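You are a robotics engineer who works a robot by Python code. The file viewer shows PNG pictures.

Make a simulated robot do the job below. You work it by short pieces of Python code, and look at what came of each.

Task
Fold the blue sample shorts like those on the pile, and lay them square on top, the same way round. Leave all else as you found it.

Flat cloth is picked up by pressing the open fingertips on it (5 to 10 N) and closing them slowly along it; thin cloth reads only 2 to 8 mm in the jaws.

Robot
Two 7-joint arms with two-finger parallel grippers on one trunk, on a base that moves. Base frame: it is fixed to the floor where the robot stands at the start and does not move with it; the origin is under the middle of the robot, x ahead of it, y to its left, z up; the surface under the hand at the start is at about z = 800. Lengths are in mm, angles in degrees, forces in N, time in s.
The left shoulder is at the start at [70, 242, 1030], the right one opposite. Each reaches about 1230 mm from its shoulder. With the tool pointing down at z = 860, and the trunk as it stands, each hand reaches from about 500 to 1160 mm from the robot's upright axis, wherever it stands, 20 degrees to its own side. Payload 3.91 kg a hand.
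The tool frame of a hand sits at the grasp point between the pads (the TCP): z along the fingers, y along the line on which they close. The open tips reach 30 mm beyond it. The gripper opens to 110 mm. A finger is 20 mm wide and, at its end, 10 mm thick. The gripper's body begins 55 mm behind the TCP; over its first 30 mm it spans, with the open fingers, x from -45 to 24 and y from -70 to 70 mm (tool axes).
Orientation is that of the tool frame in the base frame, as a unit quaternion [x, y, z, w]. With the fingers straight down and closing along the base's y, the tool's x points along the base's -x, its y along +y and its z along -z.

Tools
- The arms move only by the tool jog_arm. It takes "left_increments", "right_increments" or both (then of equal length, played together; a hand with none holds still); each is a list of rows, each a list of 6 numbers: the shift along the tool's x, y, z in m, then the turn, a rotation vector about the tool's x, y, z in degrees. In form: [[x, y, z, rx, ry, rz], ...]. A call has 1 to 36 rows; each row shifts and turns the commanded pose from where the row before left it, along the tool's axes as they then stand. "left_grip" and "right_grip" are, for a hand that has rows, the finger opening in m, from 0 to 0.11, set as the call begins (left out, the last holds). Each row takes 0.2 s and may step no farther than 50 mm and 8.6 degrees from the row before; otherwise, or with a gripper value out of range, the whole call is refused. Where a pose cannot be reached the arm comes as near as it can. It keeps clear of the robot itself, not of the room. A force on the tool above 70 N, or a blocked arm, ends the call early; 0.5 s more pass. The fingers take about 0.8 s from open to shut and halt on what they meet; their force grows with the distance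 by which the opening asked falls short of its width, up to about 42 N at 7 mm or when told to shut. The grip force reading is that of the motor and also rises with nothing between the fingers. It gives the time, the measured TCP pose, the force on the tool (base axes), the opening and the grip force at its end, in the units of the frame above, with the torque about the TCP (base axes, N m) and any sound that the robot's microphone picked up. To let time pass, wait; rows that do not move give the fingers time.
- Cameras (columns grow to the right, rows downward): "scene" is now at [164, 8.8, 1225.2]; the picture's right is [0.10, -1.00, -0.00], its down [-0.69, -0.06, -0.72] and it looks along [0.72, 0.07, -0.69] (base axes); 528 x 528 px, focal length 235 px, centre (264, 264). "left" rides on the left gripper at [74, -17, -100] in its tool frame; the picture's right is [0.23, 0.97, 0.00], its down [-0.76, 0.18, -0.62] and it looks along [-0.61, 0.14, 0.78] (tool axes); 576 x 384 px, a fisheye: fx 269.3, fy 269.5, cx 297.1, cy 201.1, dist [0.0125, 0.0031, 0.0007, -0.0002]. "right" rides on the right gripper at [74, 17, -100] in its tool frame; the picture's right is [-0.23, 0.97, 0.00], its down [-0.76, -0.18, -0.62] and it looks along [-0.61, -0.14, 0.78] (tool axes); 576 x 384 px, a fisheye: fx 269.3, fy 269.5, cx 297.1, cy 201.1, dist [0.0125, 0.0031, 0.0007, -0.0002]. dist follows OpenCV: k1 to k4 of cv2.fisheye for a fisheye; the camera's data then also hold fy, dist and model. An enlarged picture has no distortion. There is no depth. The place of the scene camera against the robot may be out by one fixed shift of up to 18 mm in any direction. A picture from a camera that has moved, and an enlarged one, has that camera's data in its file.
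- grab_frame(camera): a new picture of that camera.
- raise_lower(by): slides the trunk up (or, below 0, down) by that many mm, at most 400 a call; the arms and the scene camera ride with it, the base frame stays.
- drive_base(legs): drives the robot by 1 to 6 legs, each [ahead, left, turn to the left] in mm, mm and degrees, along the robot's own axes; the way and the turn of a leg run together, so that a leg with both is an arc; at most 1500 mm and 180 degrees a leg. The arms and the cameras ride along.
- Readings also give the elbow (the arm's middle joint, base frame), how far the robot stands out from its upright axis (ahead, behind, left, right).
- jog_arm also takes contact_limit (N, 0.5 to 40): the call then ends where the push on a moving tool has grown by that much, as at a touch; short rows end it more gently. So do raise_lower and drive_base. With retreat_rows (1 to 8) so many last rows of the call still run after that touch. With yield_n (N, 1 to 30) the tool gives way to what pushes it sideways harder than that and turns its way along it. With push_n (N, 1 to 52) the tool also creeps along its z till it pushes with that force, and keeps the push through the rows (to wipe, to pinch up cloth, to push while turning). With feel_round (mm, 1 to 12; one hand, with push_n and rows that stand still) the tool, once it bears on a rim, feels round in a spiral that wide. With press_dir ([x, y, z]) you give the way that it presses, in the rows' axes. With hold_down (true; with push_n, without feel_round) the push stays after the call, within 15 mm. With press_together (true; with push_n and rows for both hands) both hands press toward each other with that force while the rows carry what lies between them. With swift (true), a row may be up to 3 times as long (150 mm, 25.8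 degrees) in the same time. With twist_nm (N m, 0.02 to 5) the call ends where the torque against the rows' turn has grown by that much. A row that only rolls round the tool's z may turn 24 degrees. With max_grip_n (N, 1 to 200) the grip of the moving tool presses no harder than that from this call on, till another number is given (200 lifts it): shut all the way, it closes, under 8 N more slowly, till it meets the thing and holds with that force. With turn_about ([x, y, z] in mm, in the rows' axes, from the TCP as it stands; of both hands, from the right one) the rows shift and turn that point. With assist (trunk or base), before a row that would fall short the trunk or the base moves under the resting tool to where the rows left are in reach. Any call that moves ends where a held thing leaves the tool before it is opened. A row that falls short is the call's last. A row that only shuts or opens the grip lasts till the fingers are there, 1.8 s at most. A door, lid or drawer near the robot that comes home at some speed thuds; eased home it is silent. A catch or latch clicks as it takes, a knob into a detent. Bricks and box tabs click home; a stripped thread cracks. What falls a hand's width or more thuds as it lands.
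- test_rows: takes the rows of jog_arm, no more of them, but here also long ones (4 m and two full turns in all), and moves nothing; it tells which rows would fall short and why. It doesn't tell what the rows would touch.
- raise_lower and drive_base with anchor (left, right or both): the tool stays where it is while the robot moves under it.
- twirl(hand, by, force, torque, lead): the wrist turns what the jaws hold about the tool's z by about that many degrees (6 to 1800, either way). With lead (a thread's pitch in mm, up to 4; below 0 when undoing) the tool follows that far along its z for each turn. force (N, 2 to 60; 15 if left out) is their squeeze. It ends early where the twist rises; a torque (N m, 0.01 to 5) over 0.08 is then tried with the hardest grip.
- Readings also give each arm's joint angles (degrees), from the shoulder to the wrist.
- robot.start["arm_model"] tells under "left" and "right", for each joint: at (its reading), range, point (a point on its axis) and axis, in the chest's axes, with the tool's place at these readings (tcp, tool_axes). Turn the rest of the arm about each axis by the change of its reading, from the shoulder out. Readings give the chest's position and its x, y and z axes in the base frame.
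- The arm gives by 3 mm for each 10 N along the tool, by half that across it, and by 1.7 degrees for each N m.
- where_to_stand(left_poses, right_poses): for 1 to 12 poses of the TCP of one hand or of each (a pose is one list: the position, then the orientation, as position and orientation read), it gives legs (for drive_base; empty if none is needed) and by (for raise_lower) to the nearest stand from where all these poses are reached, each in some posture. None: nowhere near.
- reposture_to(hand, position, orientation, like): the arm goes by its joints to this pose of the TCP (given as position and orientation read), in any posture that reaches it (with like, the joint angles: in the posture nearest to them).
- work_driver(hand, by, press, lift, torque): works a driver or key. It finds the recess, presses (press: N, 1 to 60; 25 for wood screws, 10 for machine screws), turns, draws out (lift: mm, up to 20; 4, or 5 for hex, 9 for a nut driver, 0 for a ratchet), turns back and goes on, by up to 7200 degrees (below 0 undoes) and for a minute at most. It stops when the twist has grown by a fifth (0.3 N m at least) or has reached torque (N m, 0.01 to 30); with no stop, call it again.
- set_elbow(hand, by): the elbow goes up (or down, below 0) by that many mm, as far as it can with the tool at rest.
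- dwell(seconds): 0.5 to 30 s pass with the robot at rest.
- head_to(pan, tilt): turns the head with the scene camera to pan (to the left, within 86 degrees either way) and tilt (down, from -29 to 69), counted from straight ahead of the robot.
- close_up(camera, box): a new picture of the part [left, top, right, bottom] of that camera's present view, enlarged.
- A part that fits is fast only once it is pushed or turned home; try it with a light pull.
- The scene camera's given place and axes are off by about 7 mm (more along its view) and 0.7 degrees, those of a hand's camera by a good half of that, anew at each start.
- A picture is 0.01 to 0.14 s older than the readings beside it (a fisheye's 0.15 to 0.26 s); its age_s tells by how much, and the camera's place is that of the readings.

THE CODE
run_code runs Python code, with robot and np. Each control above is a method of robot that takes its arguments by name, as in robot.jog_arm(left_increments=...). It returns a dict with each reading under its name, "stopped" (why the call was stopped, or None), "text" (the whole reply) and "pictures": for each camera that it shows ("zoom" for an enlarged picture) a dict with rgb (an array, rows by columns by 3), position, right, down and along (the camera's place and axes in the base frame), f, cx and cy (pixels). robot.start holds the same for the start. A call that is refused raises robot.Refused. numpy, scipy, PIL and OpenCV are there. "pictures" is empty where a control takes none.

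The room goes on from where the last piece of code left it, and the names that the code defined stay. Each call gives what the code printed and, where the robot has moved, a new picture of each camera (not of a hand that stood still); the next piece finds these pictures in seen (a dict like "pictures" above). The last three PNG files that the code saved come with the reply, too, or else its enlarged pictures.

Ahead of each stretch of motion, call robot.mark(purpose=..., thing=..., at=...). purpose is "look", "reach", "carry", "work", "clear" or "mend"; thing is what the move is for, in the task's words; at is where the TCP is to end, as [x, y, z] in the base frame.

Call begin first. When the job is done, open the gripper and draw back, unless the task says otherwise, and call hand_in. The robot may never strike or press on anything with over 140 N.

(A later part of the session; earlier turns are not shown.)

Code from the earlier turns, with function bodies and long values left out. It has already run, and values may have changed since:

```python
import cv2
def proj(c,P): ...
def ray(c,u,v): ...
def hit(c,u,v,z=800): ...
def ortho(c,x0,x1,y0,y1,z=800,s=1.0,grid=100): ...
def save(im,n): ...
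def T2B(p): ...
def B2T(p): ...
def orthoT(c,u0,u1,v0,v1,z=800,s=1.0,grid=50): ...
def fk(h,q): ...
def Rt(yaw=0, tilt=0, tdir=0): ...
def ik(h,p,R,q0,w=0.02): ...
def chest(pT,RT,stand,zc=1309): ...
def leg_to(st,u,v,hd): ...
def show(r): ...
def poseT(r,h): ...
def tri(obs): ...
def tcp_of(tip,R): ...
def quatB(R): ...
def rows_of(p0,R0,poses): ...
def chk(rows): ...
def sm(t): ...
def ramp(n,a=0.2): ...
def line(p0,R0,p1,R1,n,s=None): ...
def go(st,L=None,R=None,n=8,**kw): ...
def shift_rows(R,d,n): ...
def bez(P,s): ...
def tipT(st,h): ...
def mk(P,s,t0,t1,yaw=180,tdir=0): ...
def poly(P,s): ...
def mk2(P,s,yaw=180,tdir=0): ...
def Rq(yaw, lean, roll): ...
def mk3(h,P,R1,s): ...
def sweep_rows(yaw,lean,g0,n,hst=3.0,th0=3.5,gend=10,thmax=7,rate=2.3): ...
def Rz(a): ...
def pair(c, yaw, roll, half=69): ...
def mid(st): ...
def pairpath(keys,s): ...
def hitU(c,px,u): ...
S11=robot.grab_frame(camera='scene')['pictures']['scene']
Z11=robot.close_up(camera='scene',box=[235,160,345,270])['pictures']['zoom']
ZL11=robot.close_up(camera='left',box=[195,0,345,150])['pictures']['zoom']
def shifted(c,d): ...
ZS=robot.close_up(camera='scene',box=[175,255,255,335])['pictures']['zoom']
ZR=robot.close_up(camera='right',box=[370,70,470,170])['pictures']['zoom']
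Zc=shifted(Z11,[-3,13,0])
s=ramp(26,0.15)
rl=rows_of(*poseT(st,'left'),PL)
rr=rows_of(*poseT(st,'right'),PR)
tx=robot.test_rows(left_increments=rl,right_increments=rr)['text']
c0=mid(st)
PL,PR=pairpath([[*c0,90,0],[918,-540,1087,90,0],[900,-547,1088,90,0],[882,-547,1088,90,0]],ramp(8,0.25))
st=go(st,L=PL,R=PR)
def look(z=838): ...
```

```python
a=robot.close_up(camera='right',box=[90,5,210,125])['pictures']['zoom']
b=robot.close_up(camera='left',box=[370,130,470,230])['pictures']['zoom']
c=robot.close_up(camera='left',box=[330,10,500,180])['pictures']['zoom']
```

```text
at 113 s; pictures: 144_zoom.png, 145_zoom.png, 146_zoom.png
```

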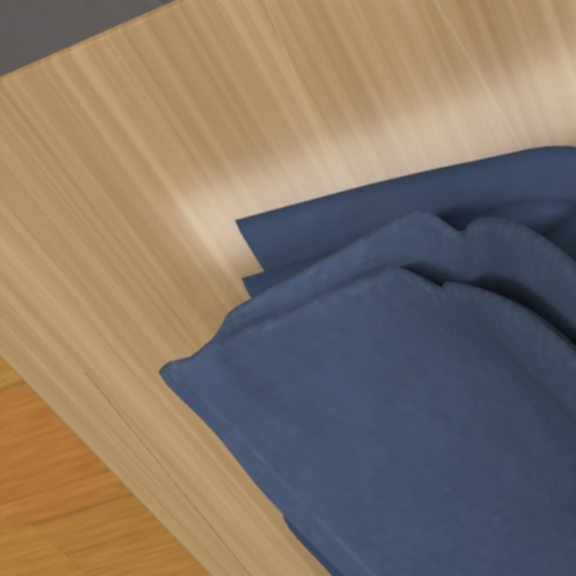

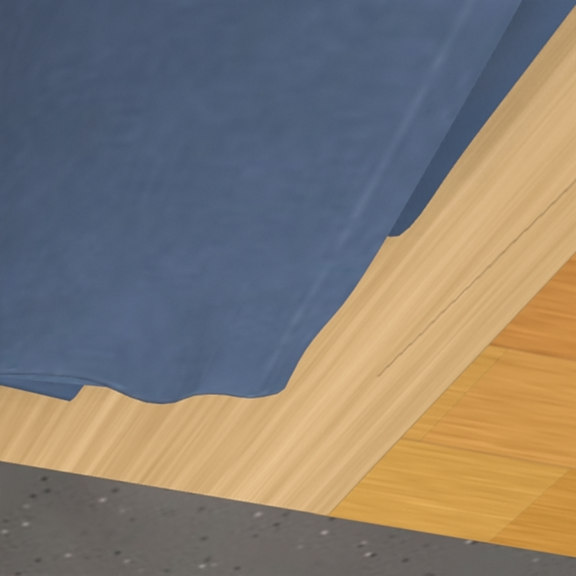

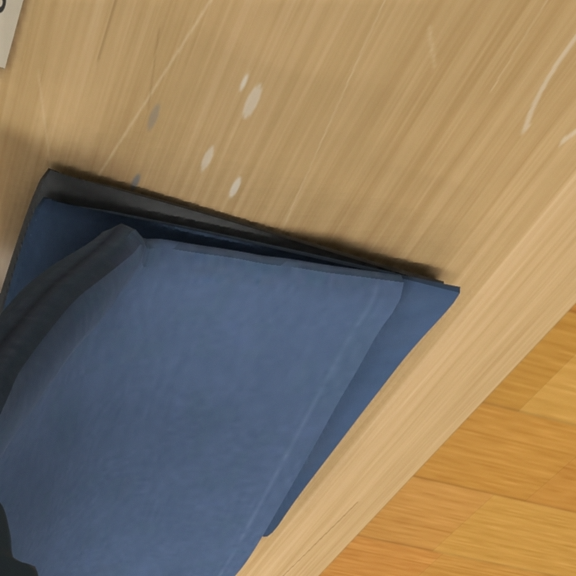

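```python
c0=mid(st)
PL,PR=pairpath([[*c0,90,0],[965,-547,1165,90,1],[1050,-547,1250,90,2],[1112,-547,1318,90,3]],np.r_[ramp(15,0.25),1,1])
robot.mark(purpose='mend',thing='blue sample shorts, lay the legs square on the pile',at=T2B([912,-466,1105]).tolist())
st=go(st,L=PL,R=PR)
c0=mid(st)
PL,PR=pairpath([[*c0,90,3],[1114,-547,1290,90,3],[1080,-545,1252,90,3],[1020,-541,1196,90,2],[960,-538,1136,90,1],[912,-535,1076,90,0]],ramp(20,0.15))
st=go(st,L=PL,R=PR)
L14,R14,Z14=look()
```

```text
t 117.2 stopped None base [ 219. -369.] -7.5 chest z 1308.9
  left tcp [1109.6 -474.9 1348.1] tip [1111.1 -478.  1318.3] z [ 0.05 -0.1  -0.99] F [ 0.2 -0.8 -0.6] w 6.3 g 30.1 q [  98.   22.  -77.   78.   93. -101.  -25.]
  right tcp [1110.1 -619.5 1348.2] tip [1111.4 -616.4 1318.4] z [ 0.05  0.11 -0.99] F [ 0.   0.2 -1.6] w 7.6 g 27.4 q [  97.   29.  -75.   77.   94. -103.  -49.]
t 121.7 stopped None base [ 219. -369.] -7.5 chest z 1308.6
  left tcp [ 912.9 -462.  1104.5] tip [ 913.1 -465.1 1074.7] z [ 0.   -0.1  -0.99] F [-0.6 -0.3 -0.6] w 6.3 g 30.3 q [ 83.  32. -83. 111.  85. -89.  -4.]
  right tcp [ 912.9 -606.5 1101.7] tip [ 913.2 -603.5 1071.9] z [ 0.01  0.1  -0.99] F [-0.4 -0.   0.3] w 7.6 g 27.6 q [ 81.  45. -80. 112.  88. -90. -31.]
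at 122 s; pictures: scene, right, left, a.png, c.png
```

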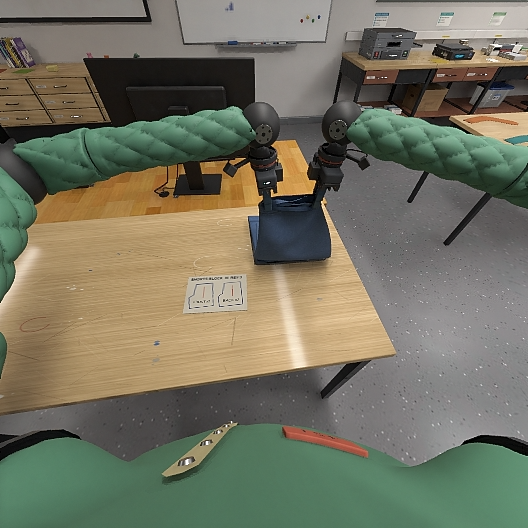

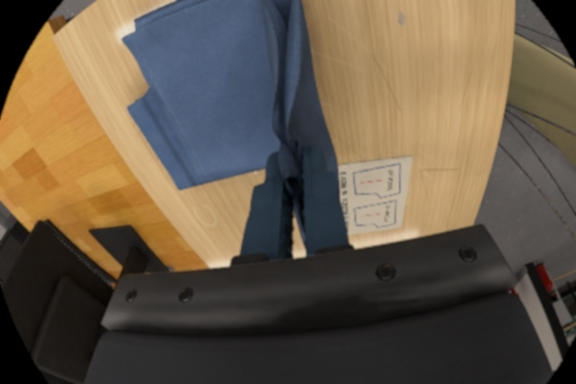

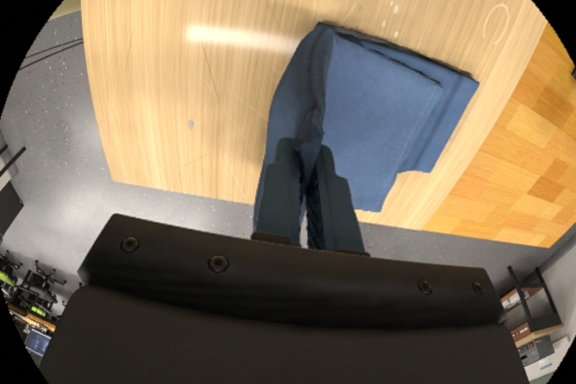

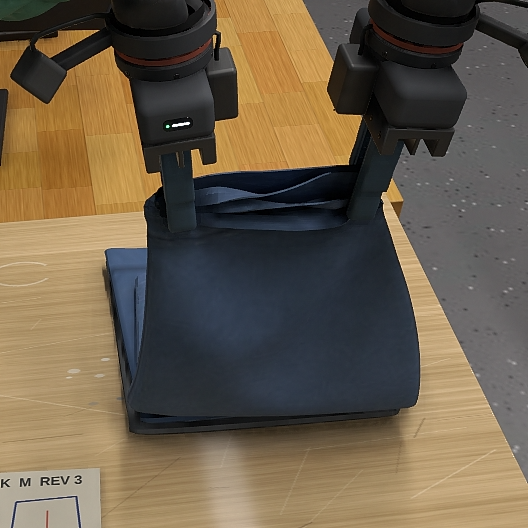

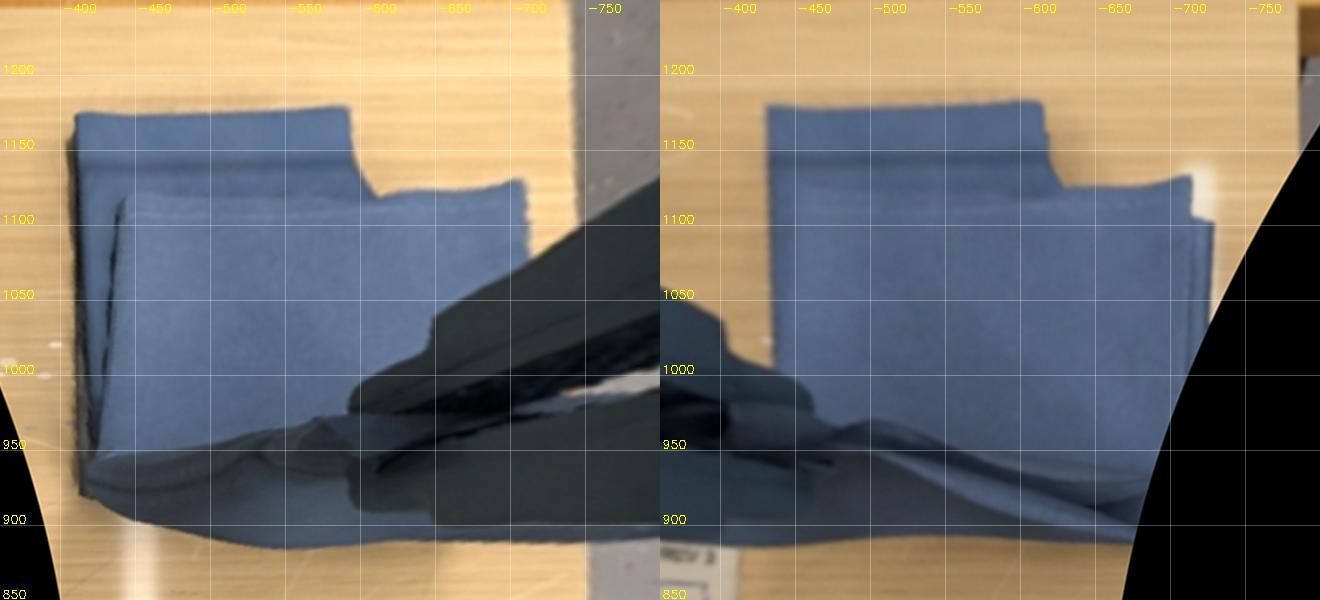

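```python
c0=mid(st)
PL,PR=pairpath([[*c0,90,0],[966,-528,1026,90,-4],[1020,-521,970,90,-8],[1073,-515,918,90,-12],[1120,-512,876,90,-16]],ramp(18,0.2))
rl=rows_of(*poseT(st,'left'),PL);rr=rows_of(*poseT(st,'right'),PR);print(chk(rl),chk(rr))
tx=robot.test_rows(left_increments=rl,right_increments=rr)['text'];print(tx)
if tx.startswith('every row'):
    robot.mark(purpose='work',thing='blue sample shorts, fold the waist over the legs',at=T2B(PL[-1][0]).tolist())
    st=go(st,L=PL,R=PR)
    L15=robot.grab_frame(camera='left')['pictures']['left'];R15=robot.grab_frame(camera='right')['pictures']['right']
    Z15=robot.close_up(camera='scene',box=[235,170,345,280])['pictures']['zoom'];save(Z15['rgb'],'a.png')
    save(orthoT(shifted(Z15,[-3,13,0]),850,1250,-800,-360,850,1.5),'c.png')
```

```text
(np.float64(21.1), np.float64(1.04), 18) (np.float64(21.1), np.float64(1.04), 18)
every row is in reach
t 126.1 stopped None base [ 219. -369.] -7.5 chest z 1309.1
  left tcp [1127.8 -442.3  903.1] tip [1119.6 -445.4  874.4] z [-0.27 -0.1  -0.96] F [-1.5 -0.1 -1.1] w 6.3 g 30.7 q [ 74.  20. -85.  65.  92. -88. -40.]
  right tcp [1128.3 -583.6  905. ] tip [1120.  -580.7  876.3] z [-0.28  0.1  -0.96] F [-0.2  0.  -0.1] w 7.3 g 34.8 q [ 75.  20. -86.  60.  92. -92. -59.]
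at 126 s; pictures: scene, right, left, a.png, c.png
```

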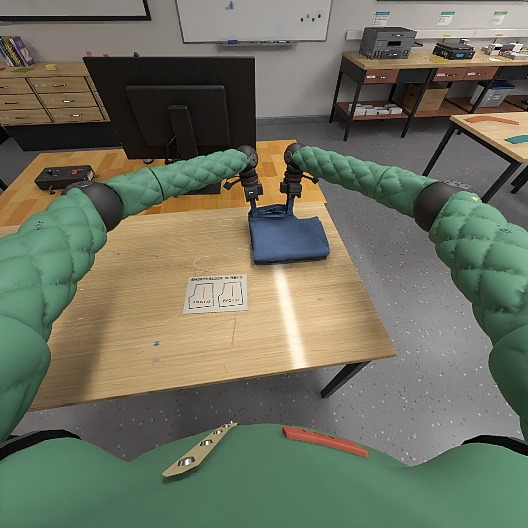

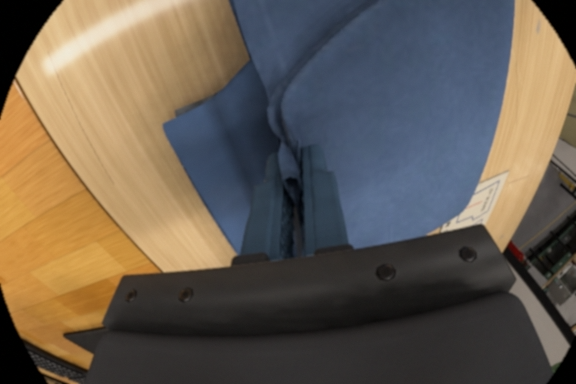

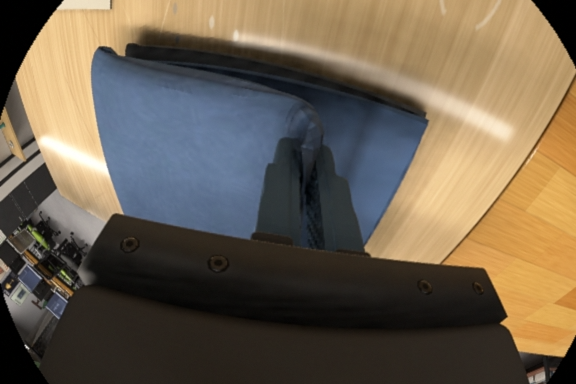

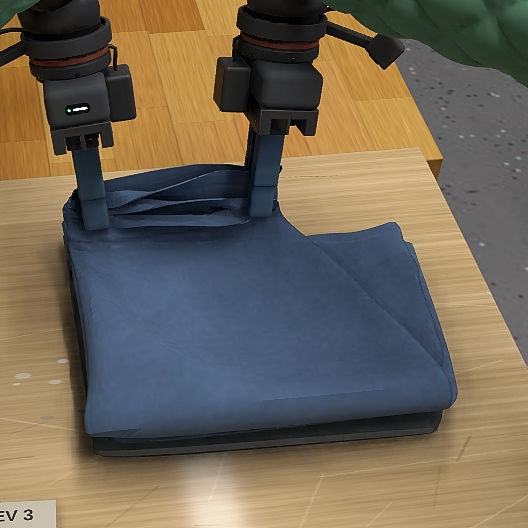

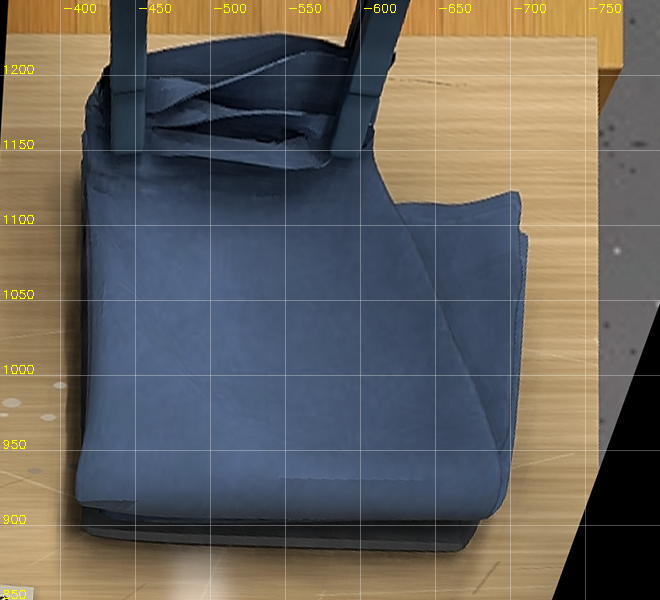

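```python
c0=mid(st)
PL,PR=pairpath([[*c0,90,-16],[1133,-513,869,90,-16],[1140,-513,858,90,-15]],ramp(4,0.3))
robot.mark(purpose='work',thing='blue sample shorts, fold the waist over the legs',at=T2B(PL[-1][0]).tolist())
st=go(st,L=PL,R=PR)
robot.mark(purpose='clear',thing='blue sample shorts',at=T2B(PL[-1][0]+[10,0,4]).tolist())
c0=mid(st)
PL,PR=pairpath([[*c0,90,-15],[1152,-513,862,90,-12]],np.r_[0,ramp(3,0.3),1])
st=go(st,L=PL,R=PR,left_grip=0.09,right_grip=0.09)
Z16=robot.close_up(camera='scene',box=[235,170,345,280])['pictures']['zoom']
```

```text
t 127.5 stopped None base [ 219. -369.] -7.5 chest z 1309.2
  left tcp [1149.4 -440.2  888.3] tip [1141.4 -443.2  859.6] z [-0.27 -0.1  -0.96] F [-1.3 -0.2  0.2] w 6.3 g 30.7 q [ 73.  18. -85.  60.  92. -87. -43.]
  right tcp [1148.9 -586.3  888.3] tip [1141.1 -583.3  859.5] z [-0.26  0.1  -0.96] F [-0.3  0.2  0.8] w 7.3 g 34.1 q [ 74.  18. -86.  55.  90. -91. -62.]
t 129.3 stopped None base [ 219. -369.] -7.5 chest z 1308.9
  left tcp [1157.7 -440.1  891.4] tip [1151.6 -443.2  862.2] z [-0.2  -0.1  -0.97] F [ 0.2  0.5 -0.9] w 90.3 g 0.0 q [ 74.  19. -86.  61.  90. -84. -42.]
  right tcp [1156.9 -585.   889.8] tip [1150.7 -581.9  860.6] z [-0.21  0.1  -0.97] F [-0.2  0.2 -0.1] w 90.4 g 0.1 q [ 75.  18. -86.  55.  89. -88. -62.]
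at 129 s; pictures: scene, right, left, 161_zoom.png
```

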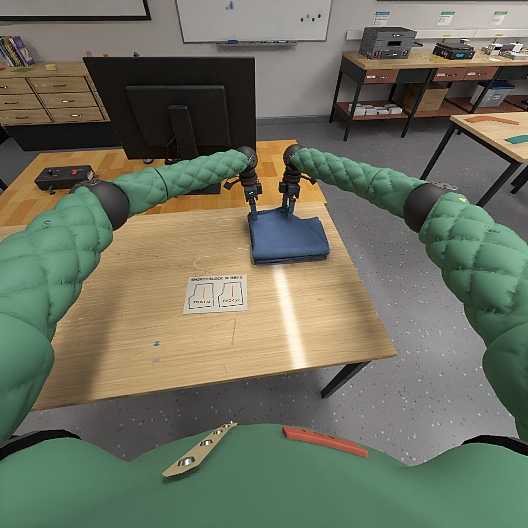

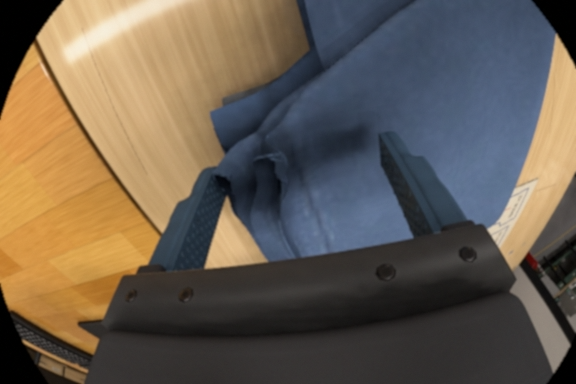

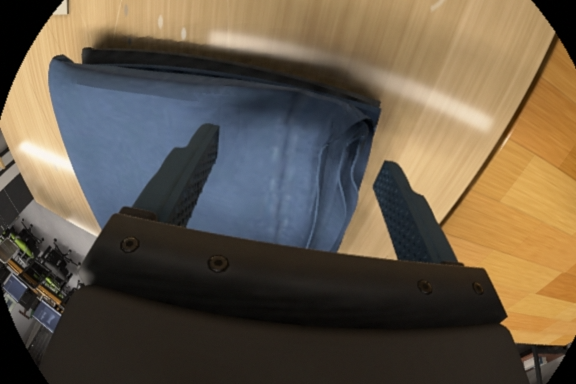

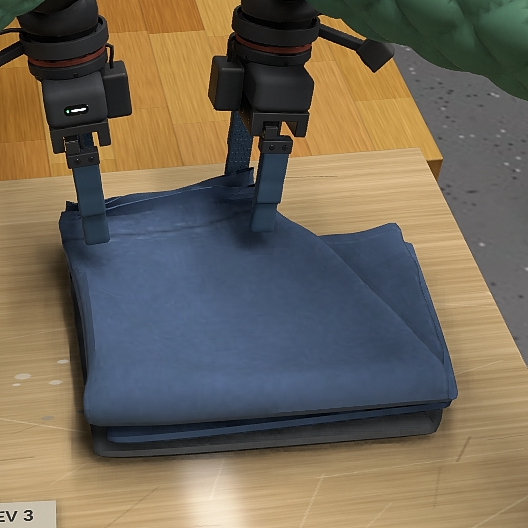

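```python
s=ramp(11,0.25)
pl,Rl=poseT(st,'left');pr,Rr=poseT(st,'right')
PL=mk3('left',[[1182,-443,864],[1190,-440,900],[1110,-400,990]],Rz(90)@Rq(180,-6,0),s)
PR=mk3('right',[[1182,-582,862],[1190,-585,900],[1110,-640,990]],Rz(90)@Rq(0,6,0),s)
rl=rows_of(pl,Rl,PL);rr=rows_of(pr,Rr,PR)
tx=robot.test_rows(left_increments=rl,right_increments=rr)['text'];print(tx)
if tx.startswith('every row'):
    robot.mark(purpose='clear',thing='blue sample shorts',at=T2B(PL[-1][0]).tolist())
    st=go(st,L=PL,R=PR,left_grip=0.11,right_grip=0.11)
    L17=robot.grab_frame(camera='left')['pictures']['left'];R17=robot.grab_frame(camera='right')['pictures']['right']
    Z17=robot.close_up(camera='scene',box=[240,185,335,280])['pictures']['zoom'];save(Z17['rgb'],'a.png')
    save(np.hstack([orthoT(c,850,1250,-780,-380,850,1.3) for c in (shifted(Z17,[-3,13,0]),L17,R17)]),'c.png')
```

```text
every row is in reach
t 132.0 stopped None base [ 219. -369.] -7.5 chest z 1309.7
  left tcp [1110.  -399.7 1019.1] tip [1110.  -402.8  989.3] z [ 0.   -0.1  -0.99] F [-0.2  0.9  0.5] w 110.1 g 0.0 q [ 80.  31. -85.  85.  84. -83. -29.]
  right tcp [1110.4 -643.  1020.2] tip [1110.3 -639.9  990.4] z [-0.    0.1  -0.99] F [ 0.2 -0.6 -0.7] w 110.0 g 0.1 q [ 80.  33. -84.  79.  86. -85. -52.]
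at 132 s; pictures: scene, right, left, a.png, c.png
```

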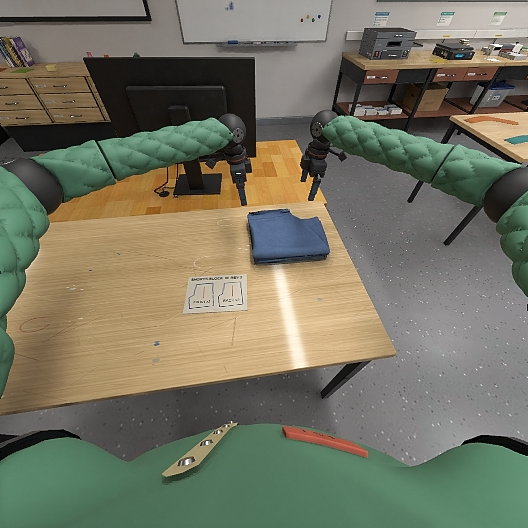

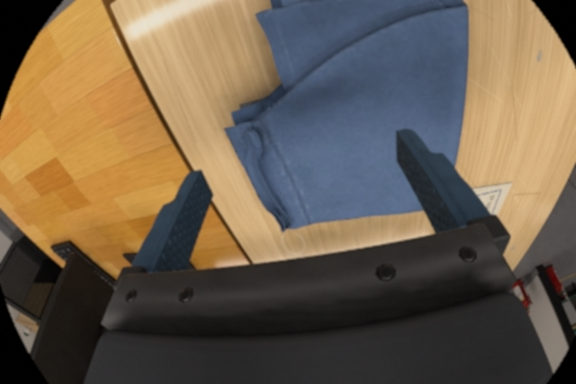

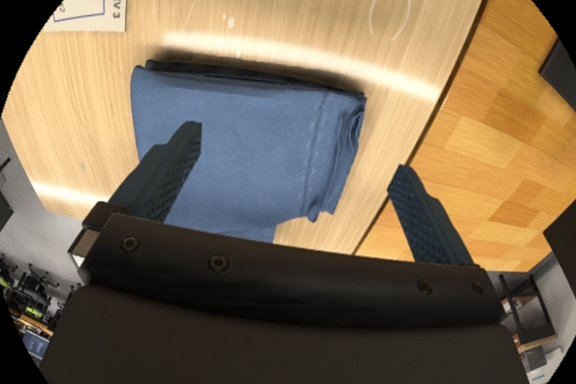

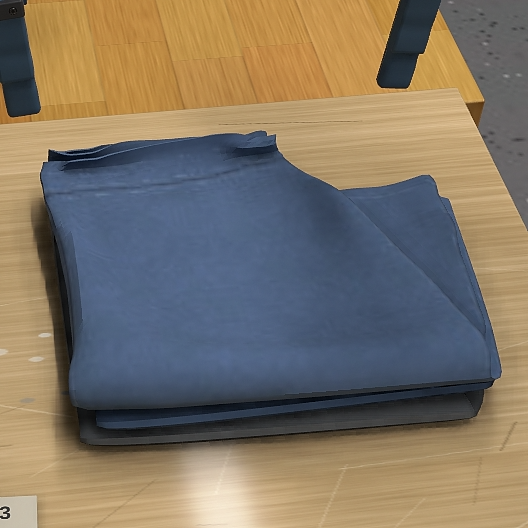

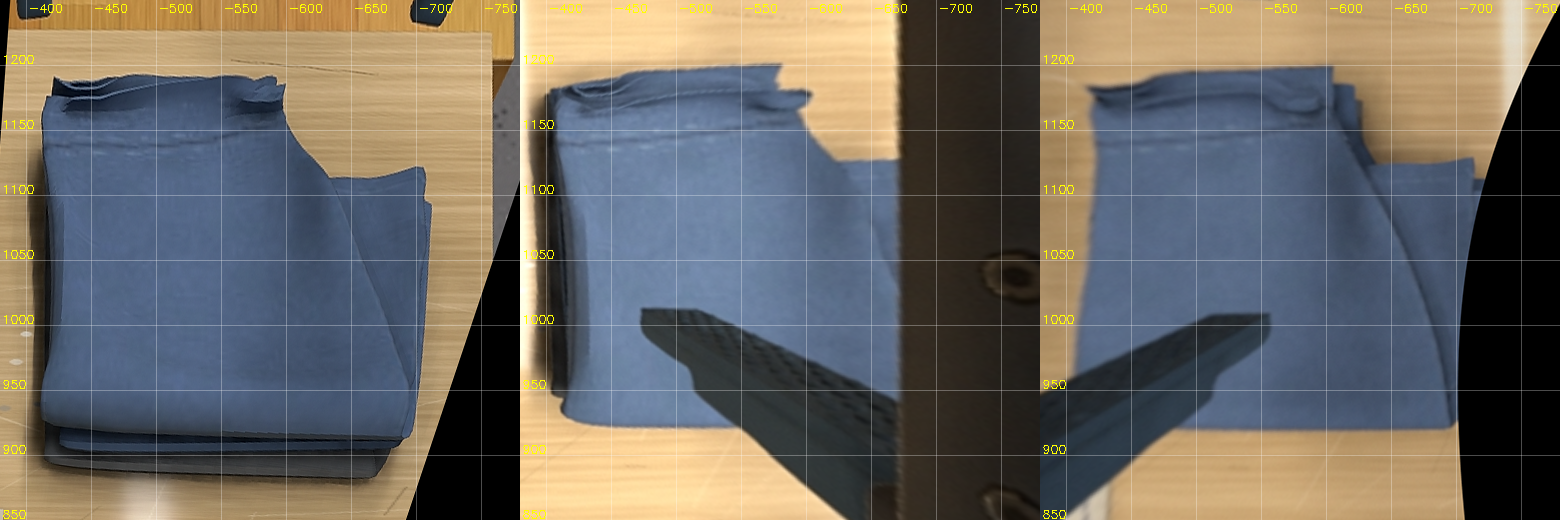

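```python
st=robot.dwell(seconds=3)
a=robot.close_up(camera='right',box=[205,85,345,245])['pictures']['zoom']
b=robot.close_up(camera='left',box=[240,60,400,240])['pictures']['zoom']
S18=robot.grab_frame(camera='scene')['pictures']['scene']
save(a['rgb'],'a.png');save(b['rgb'],'b.png')
d=np.abs(S18['rgb'].astype(int)-S11['rgb']).max(2).clip(0,85).astype(np.uint8)*3
save(np.hstack([cv2.resize(x[185:325,170:345],None,fx=3,fy=3) for x in (S11['rgb'],S18['rgb'],np.dstack([d]*3))]),'c.png')
```

```text
at 135 s; pictures: scene, a.png, b.png, c.png
```

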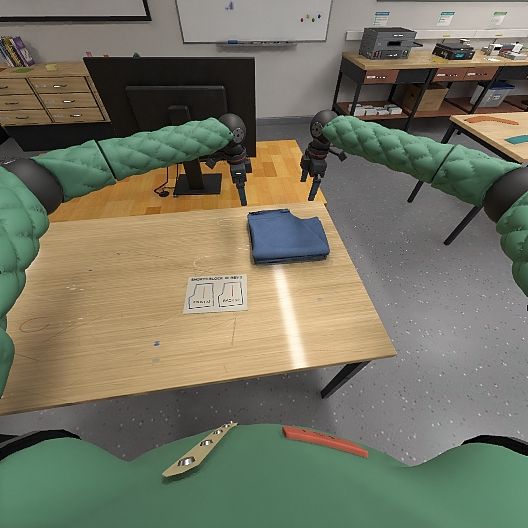

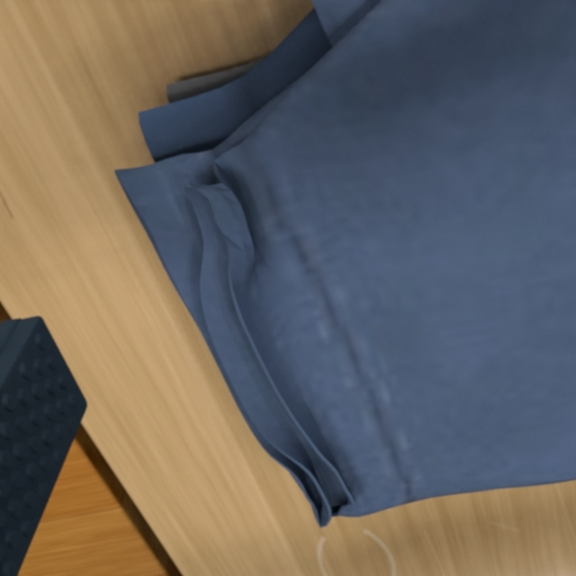

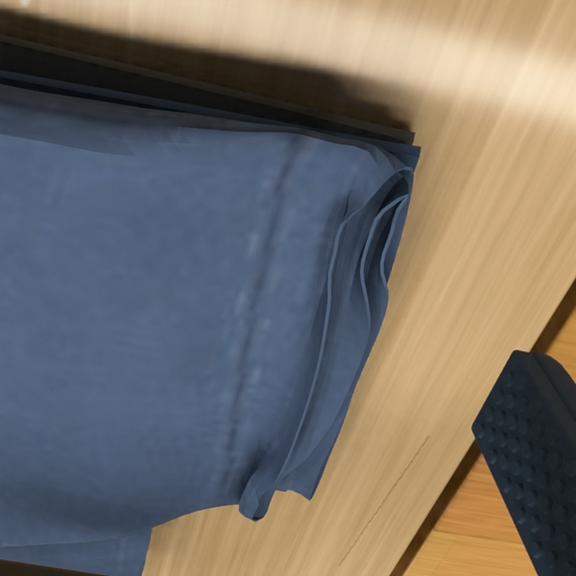

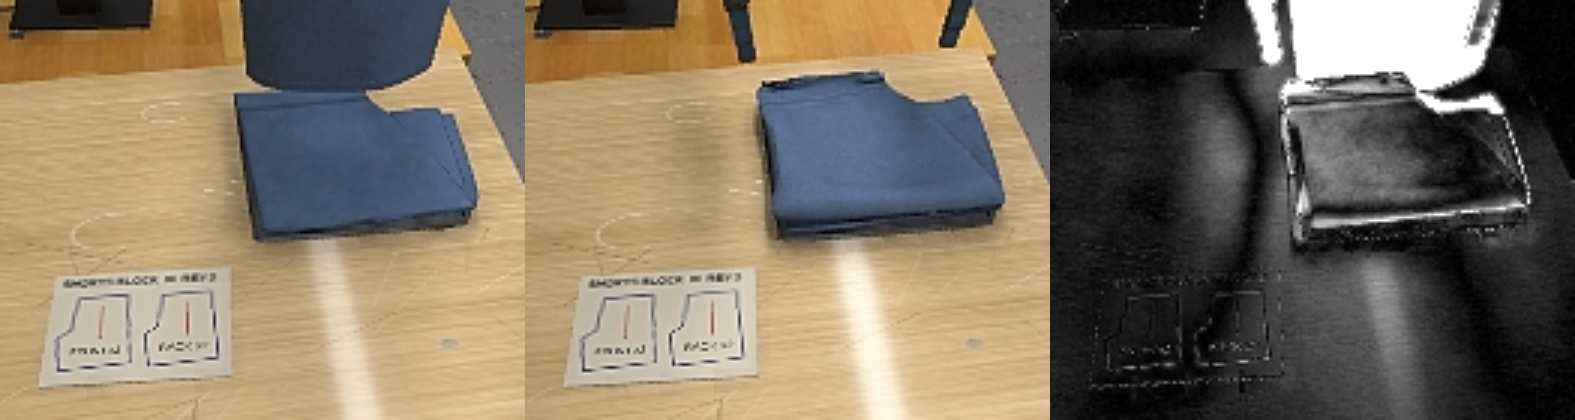

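```python
Zc=shifted(Z17,[-3,13,0])
print('lower waist corner',tri([(a,(117,171)),(b,(312,499))]))
print('upper waist corner',tri([(a,(222,184)),(b,(256,520))]))
print('pile waist corner right',tri([(a,(140,113)),(shifted(Z11,[-3,13,0]),(273,266))]))
print('fold-side waist corner',tri([(a,(323,525)),(b,(411,170))]))
print('fold-side top sheet',tri([(a,(352,503)),(b,(400,172))]))
print('near-left',tri([(Zc,(72,398)),(L17,(133,69))]))
print('near-right',tri([(Zc,(493,372)),(R17,(466,5))]))
print('hem corner',tri([(Zc,(431,176)),(R17,(257,14))]))
```

```text
lower waist corner (array([1207.2, -597.5,  833.8]), [array([-4. ,  1.7]), array([-2.6, -1.2])])
upper waist corner (array([1171.4, -595.3,  856.8]), [array([-14.8,   6. ]), array([-9.4, -3.6])])
pile waist corner right (array([1193.1, -611.1,  812.4]), [array([  5.4, -14.6]), array([-4. , -3.7])])
fold-side waist corner (array([1183.1, -412.6,  847.5]), [array([ 0.5, -0.2]), array([0.7, 0.2])])
fold-side top sheet (array([1174.5, -415.7,  841.9]), [array([-12.4,   5.5]), array([-16.9,  -5.6])])
near-left (array([ 931.3, -413.3,  853.7]), [array([ 1.8, -0.7]), array([-0.1, -1.2])])
near-right (array([ 921.1, -694.1,  847. ]), [array([2.3, 0.3]), array([-0.5,  1.3])])
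hem corner (array([1128.8, -711. ,  841.6]), [array([0.8, 0.4]), array([-0.2,  0.7])])
at 135 s; pictures: none, as the robot has not moved
```

Request:
hand_in()

```text
Handed in.
```

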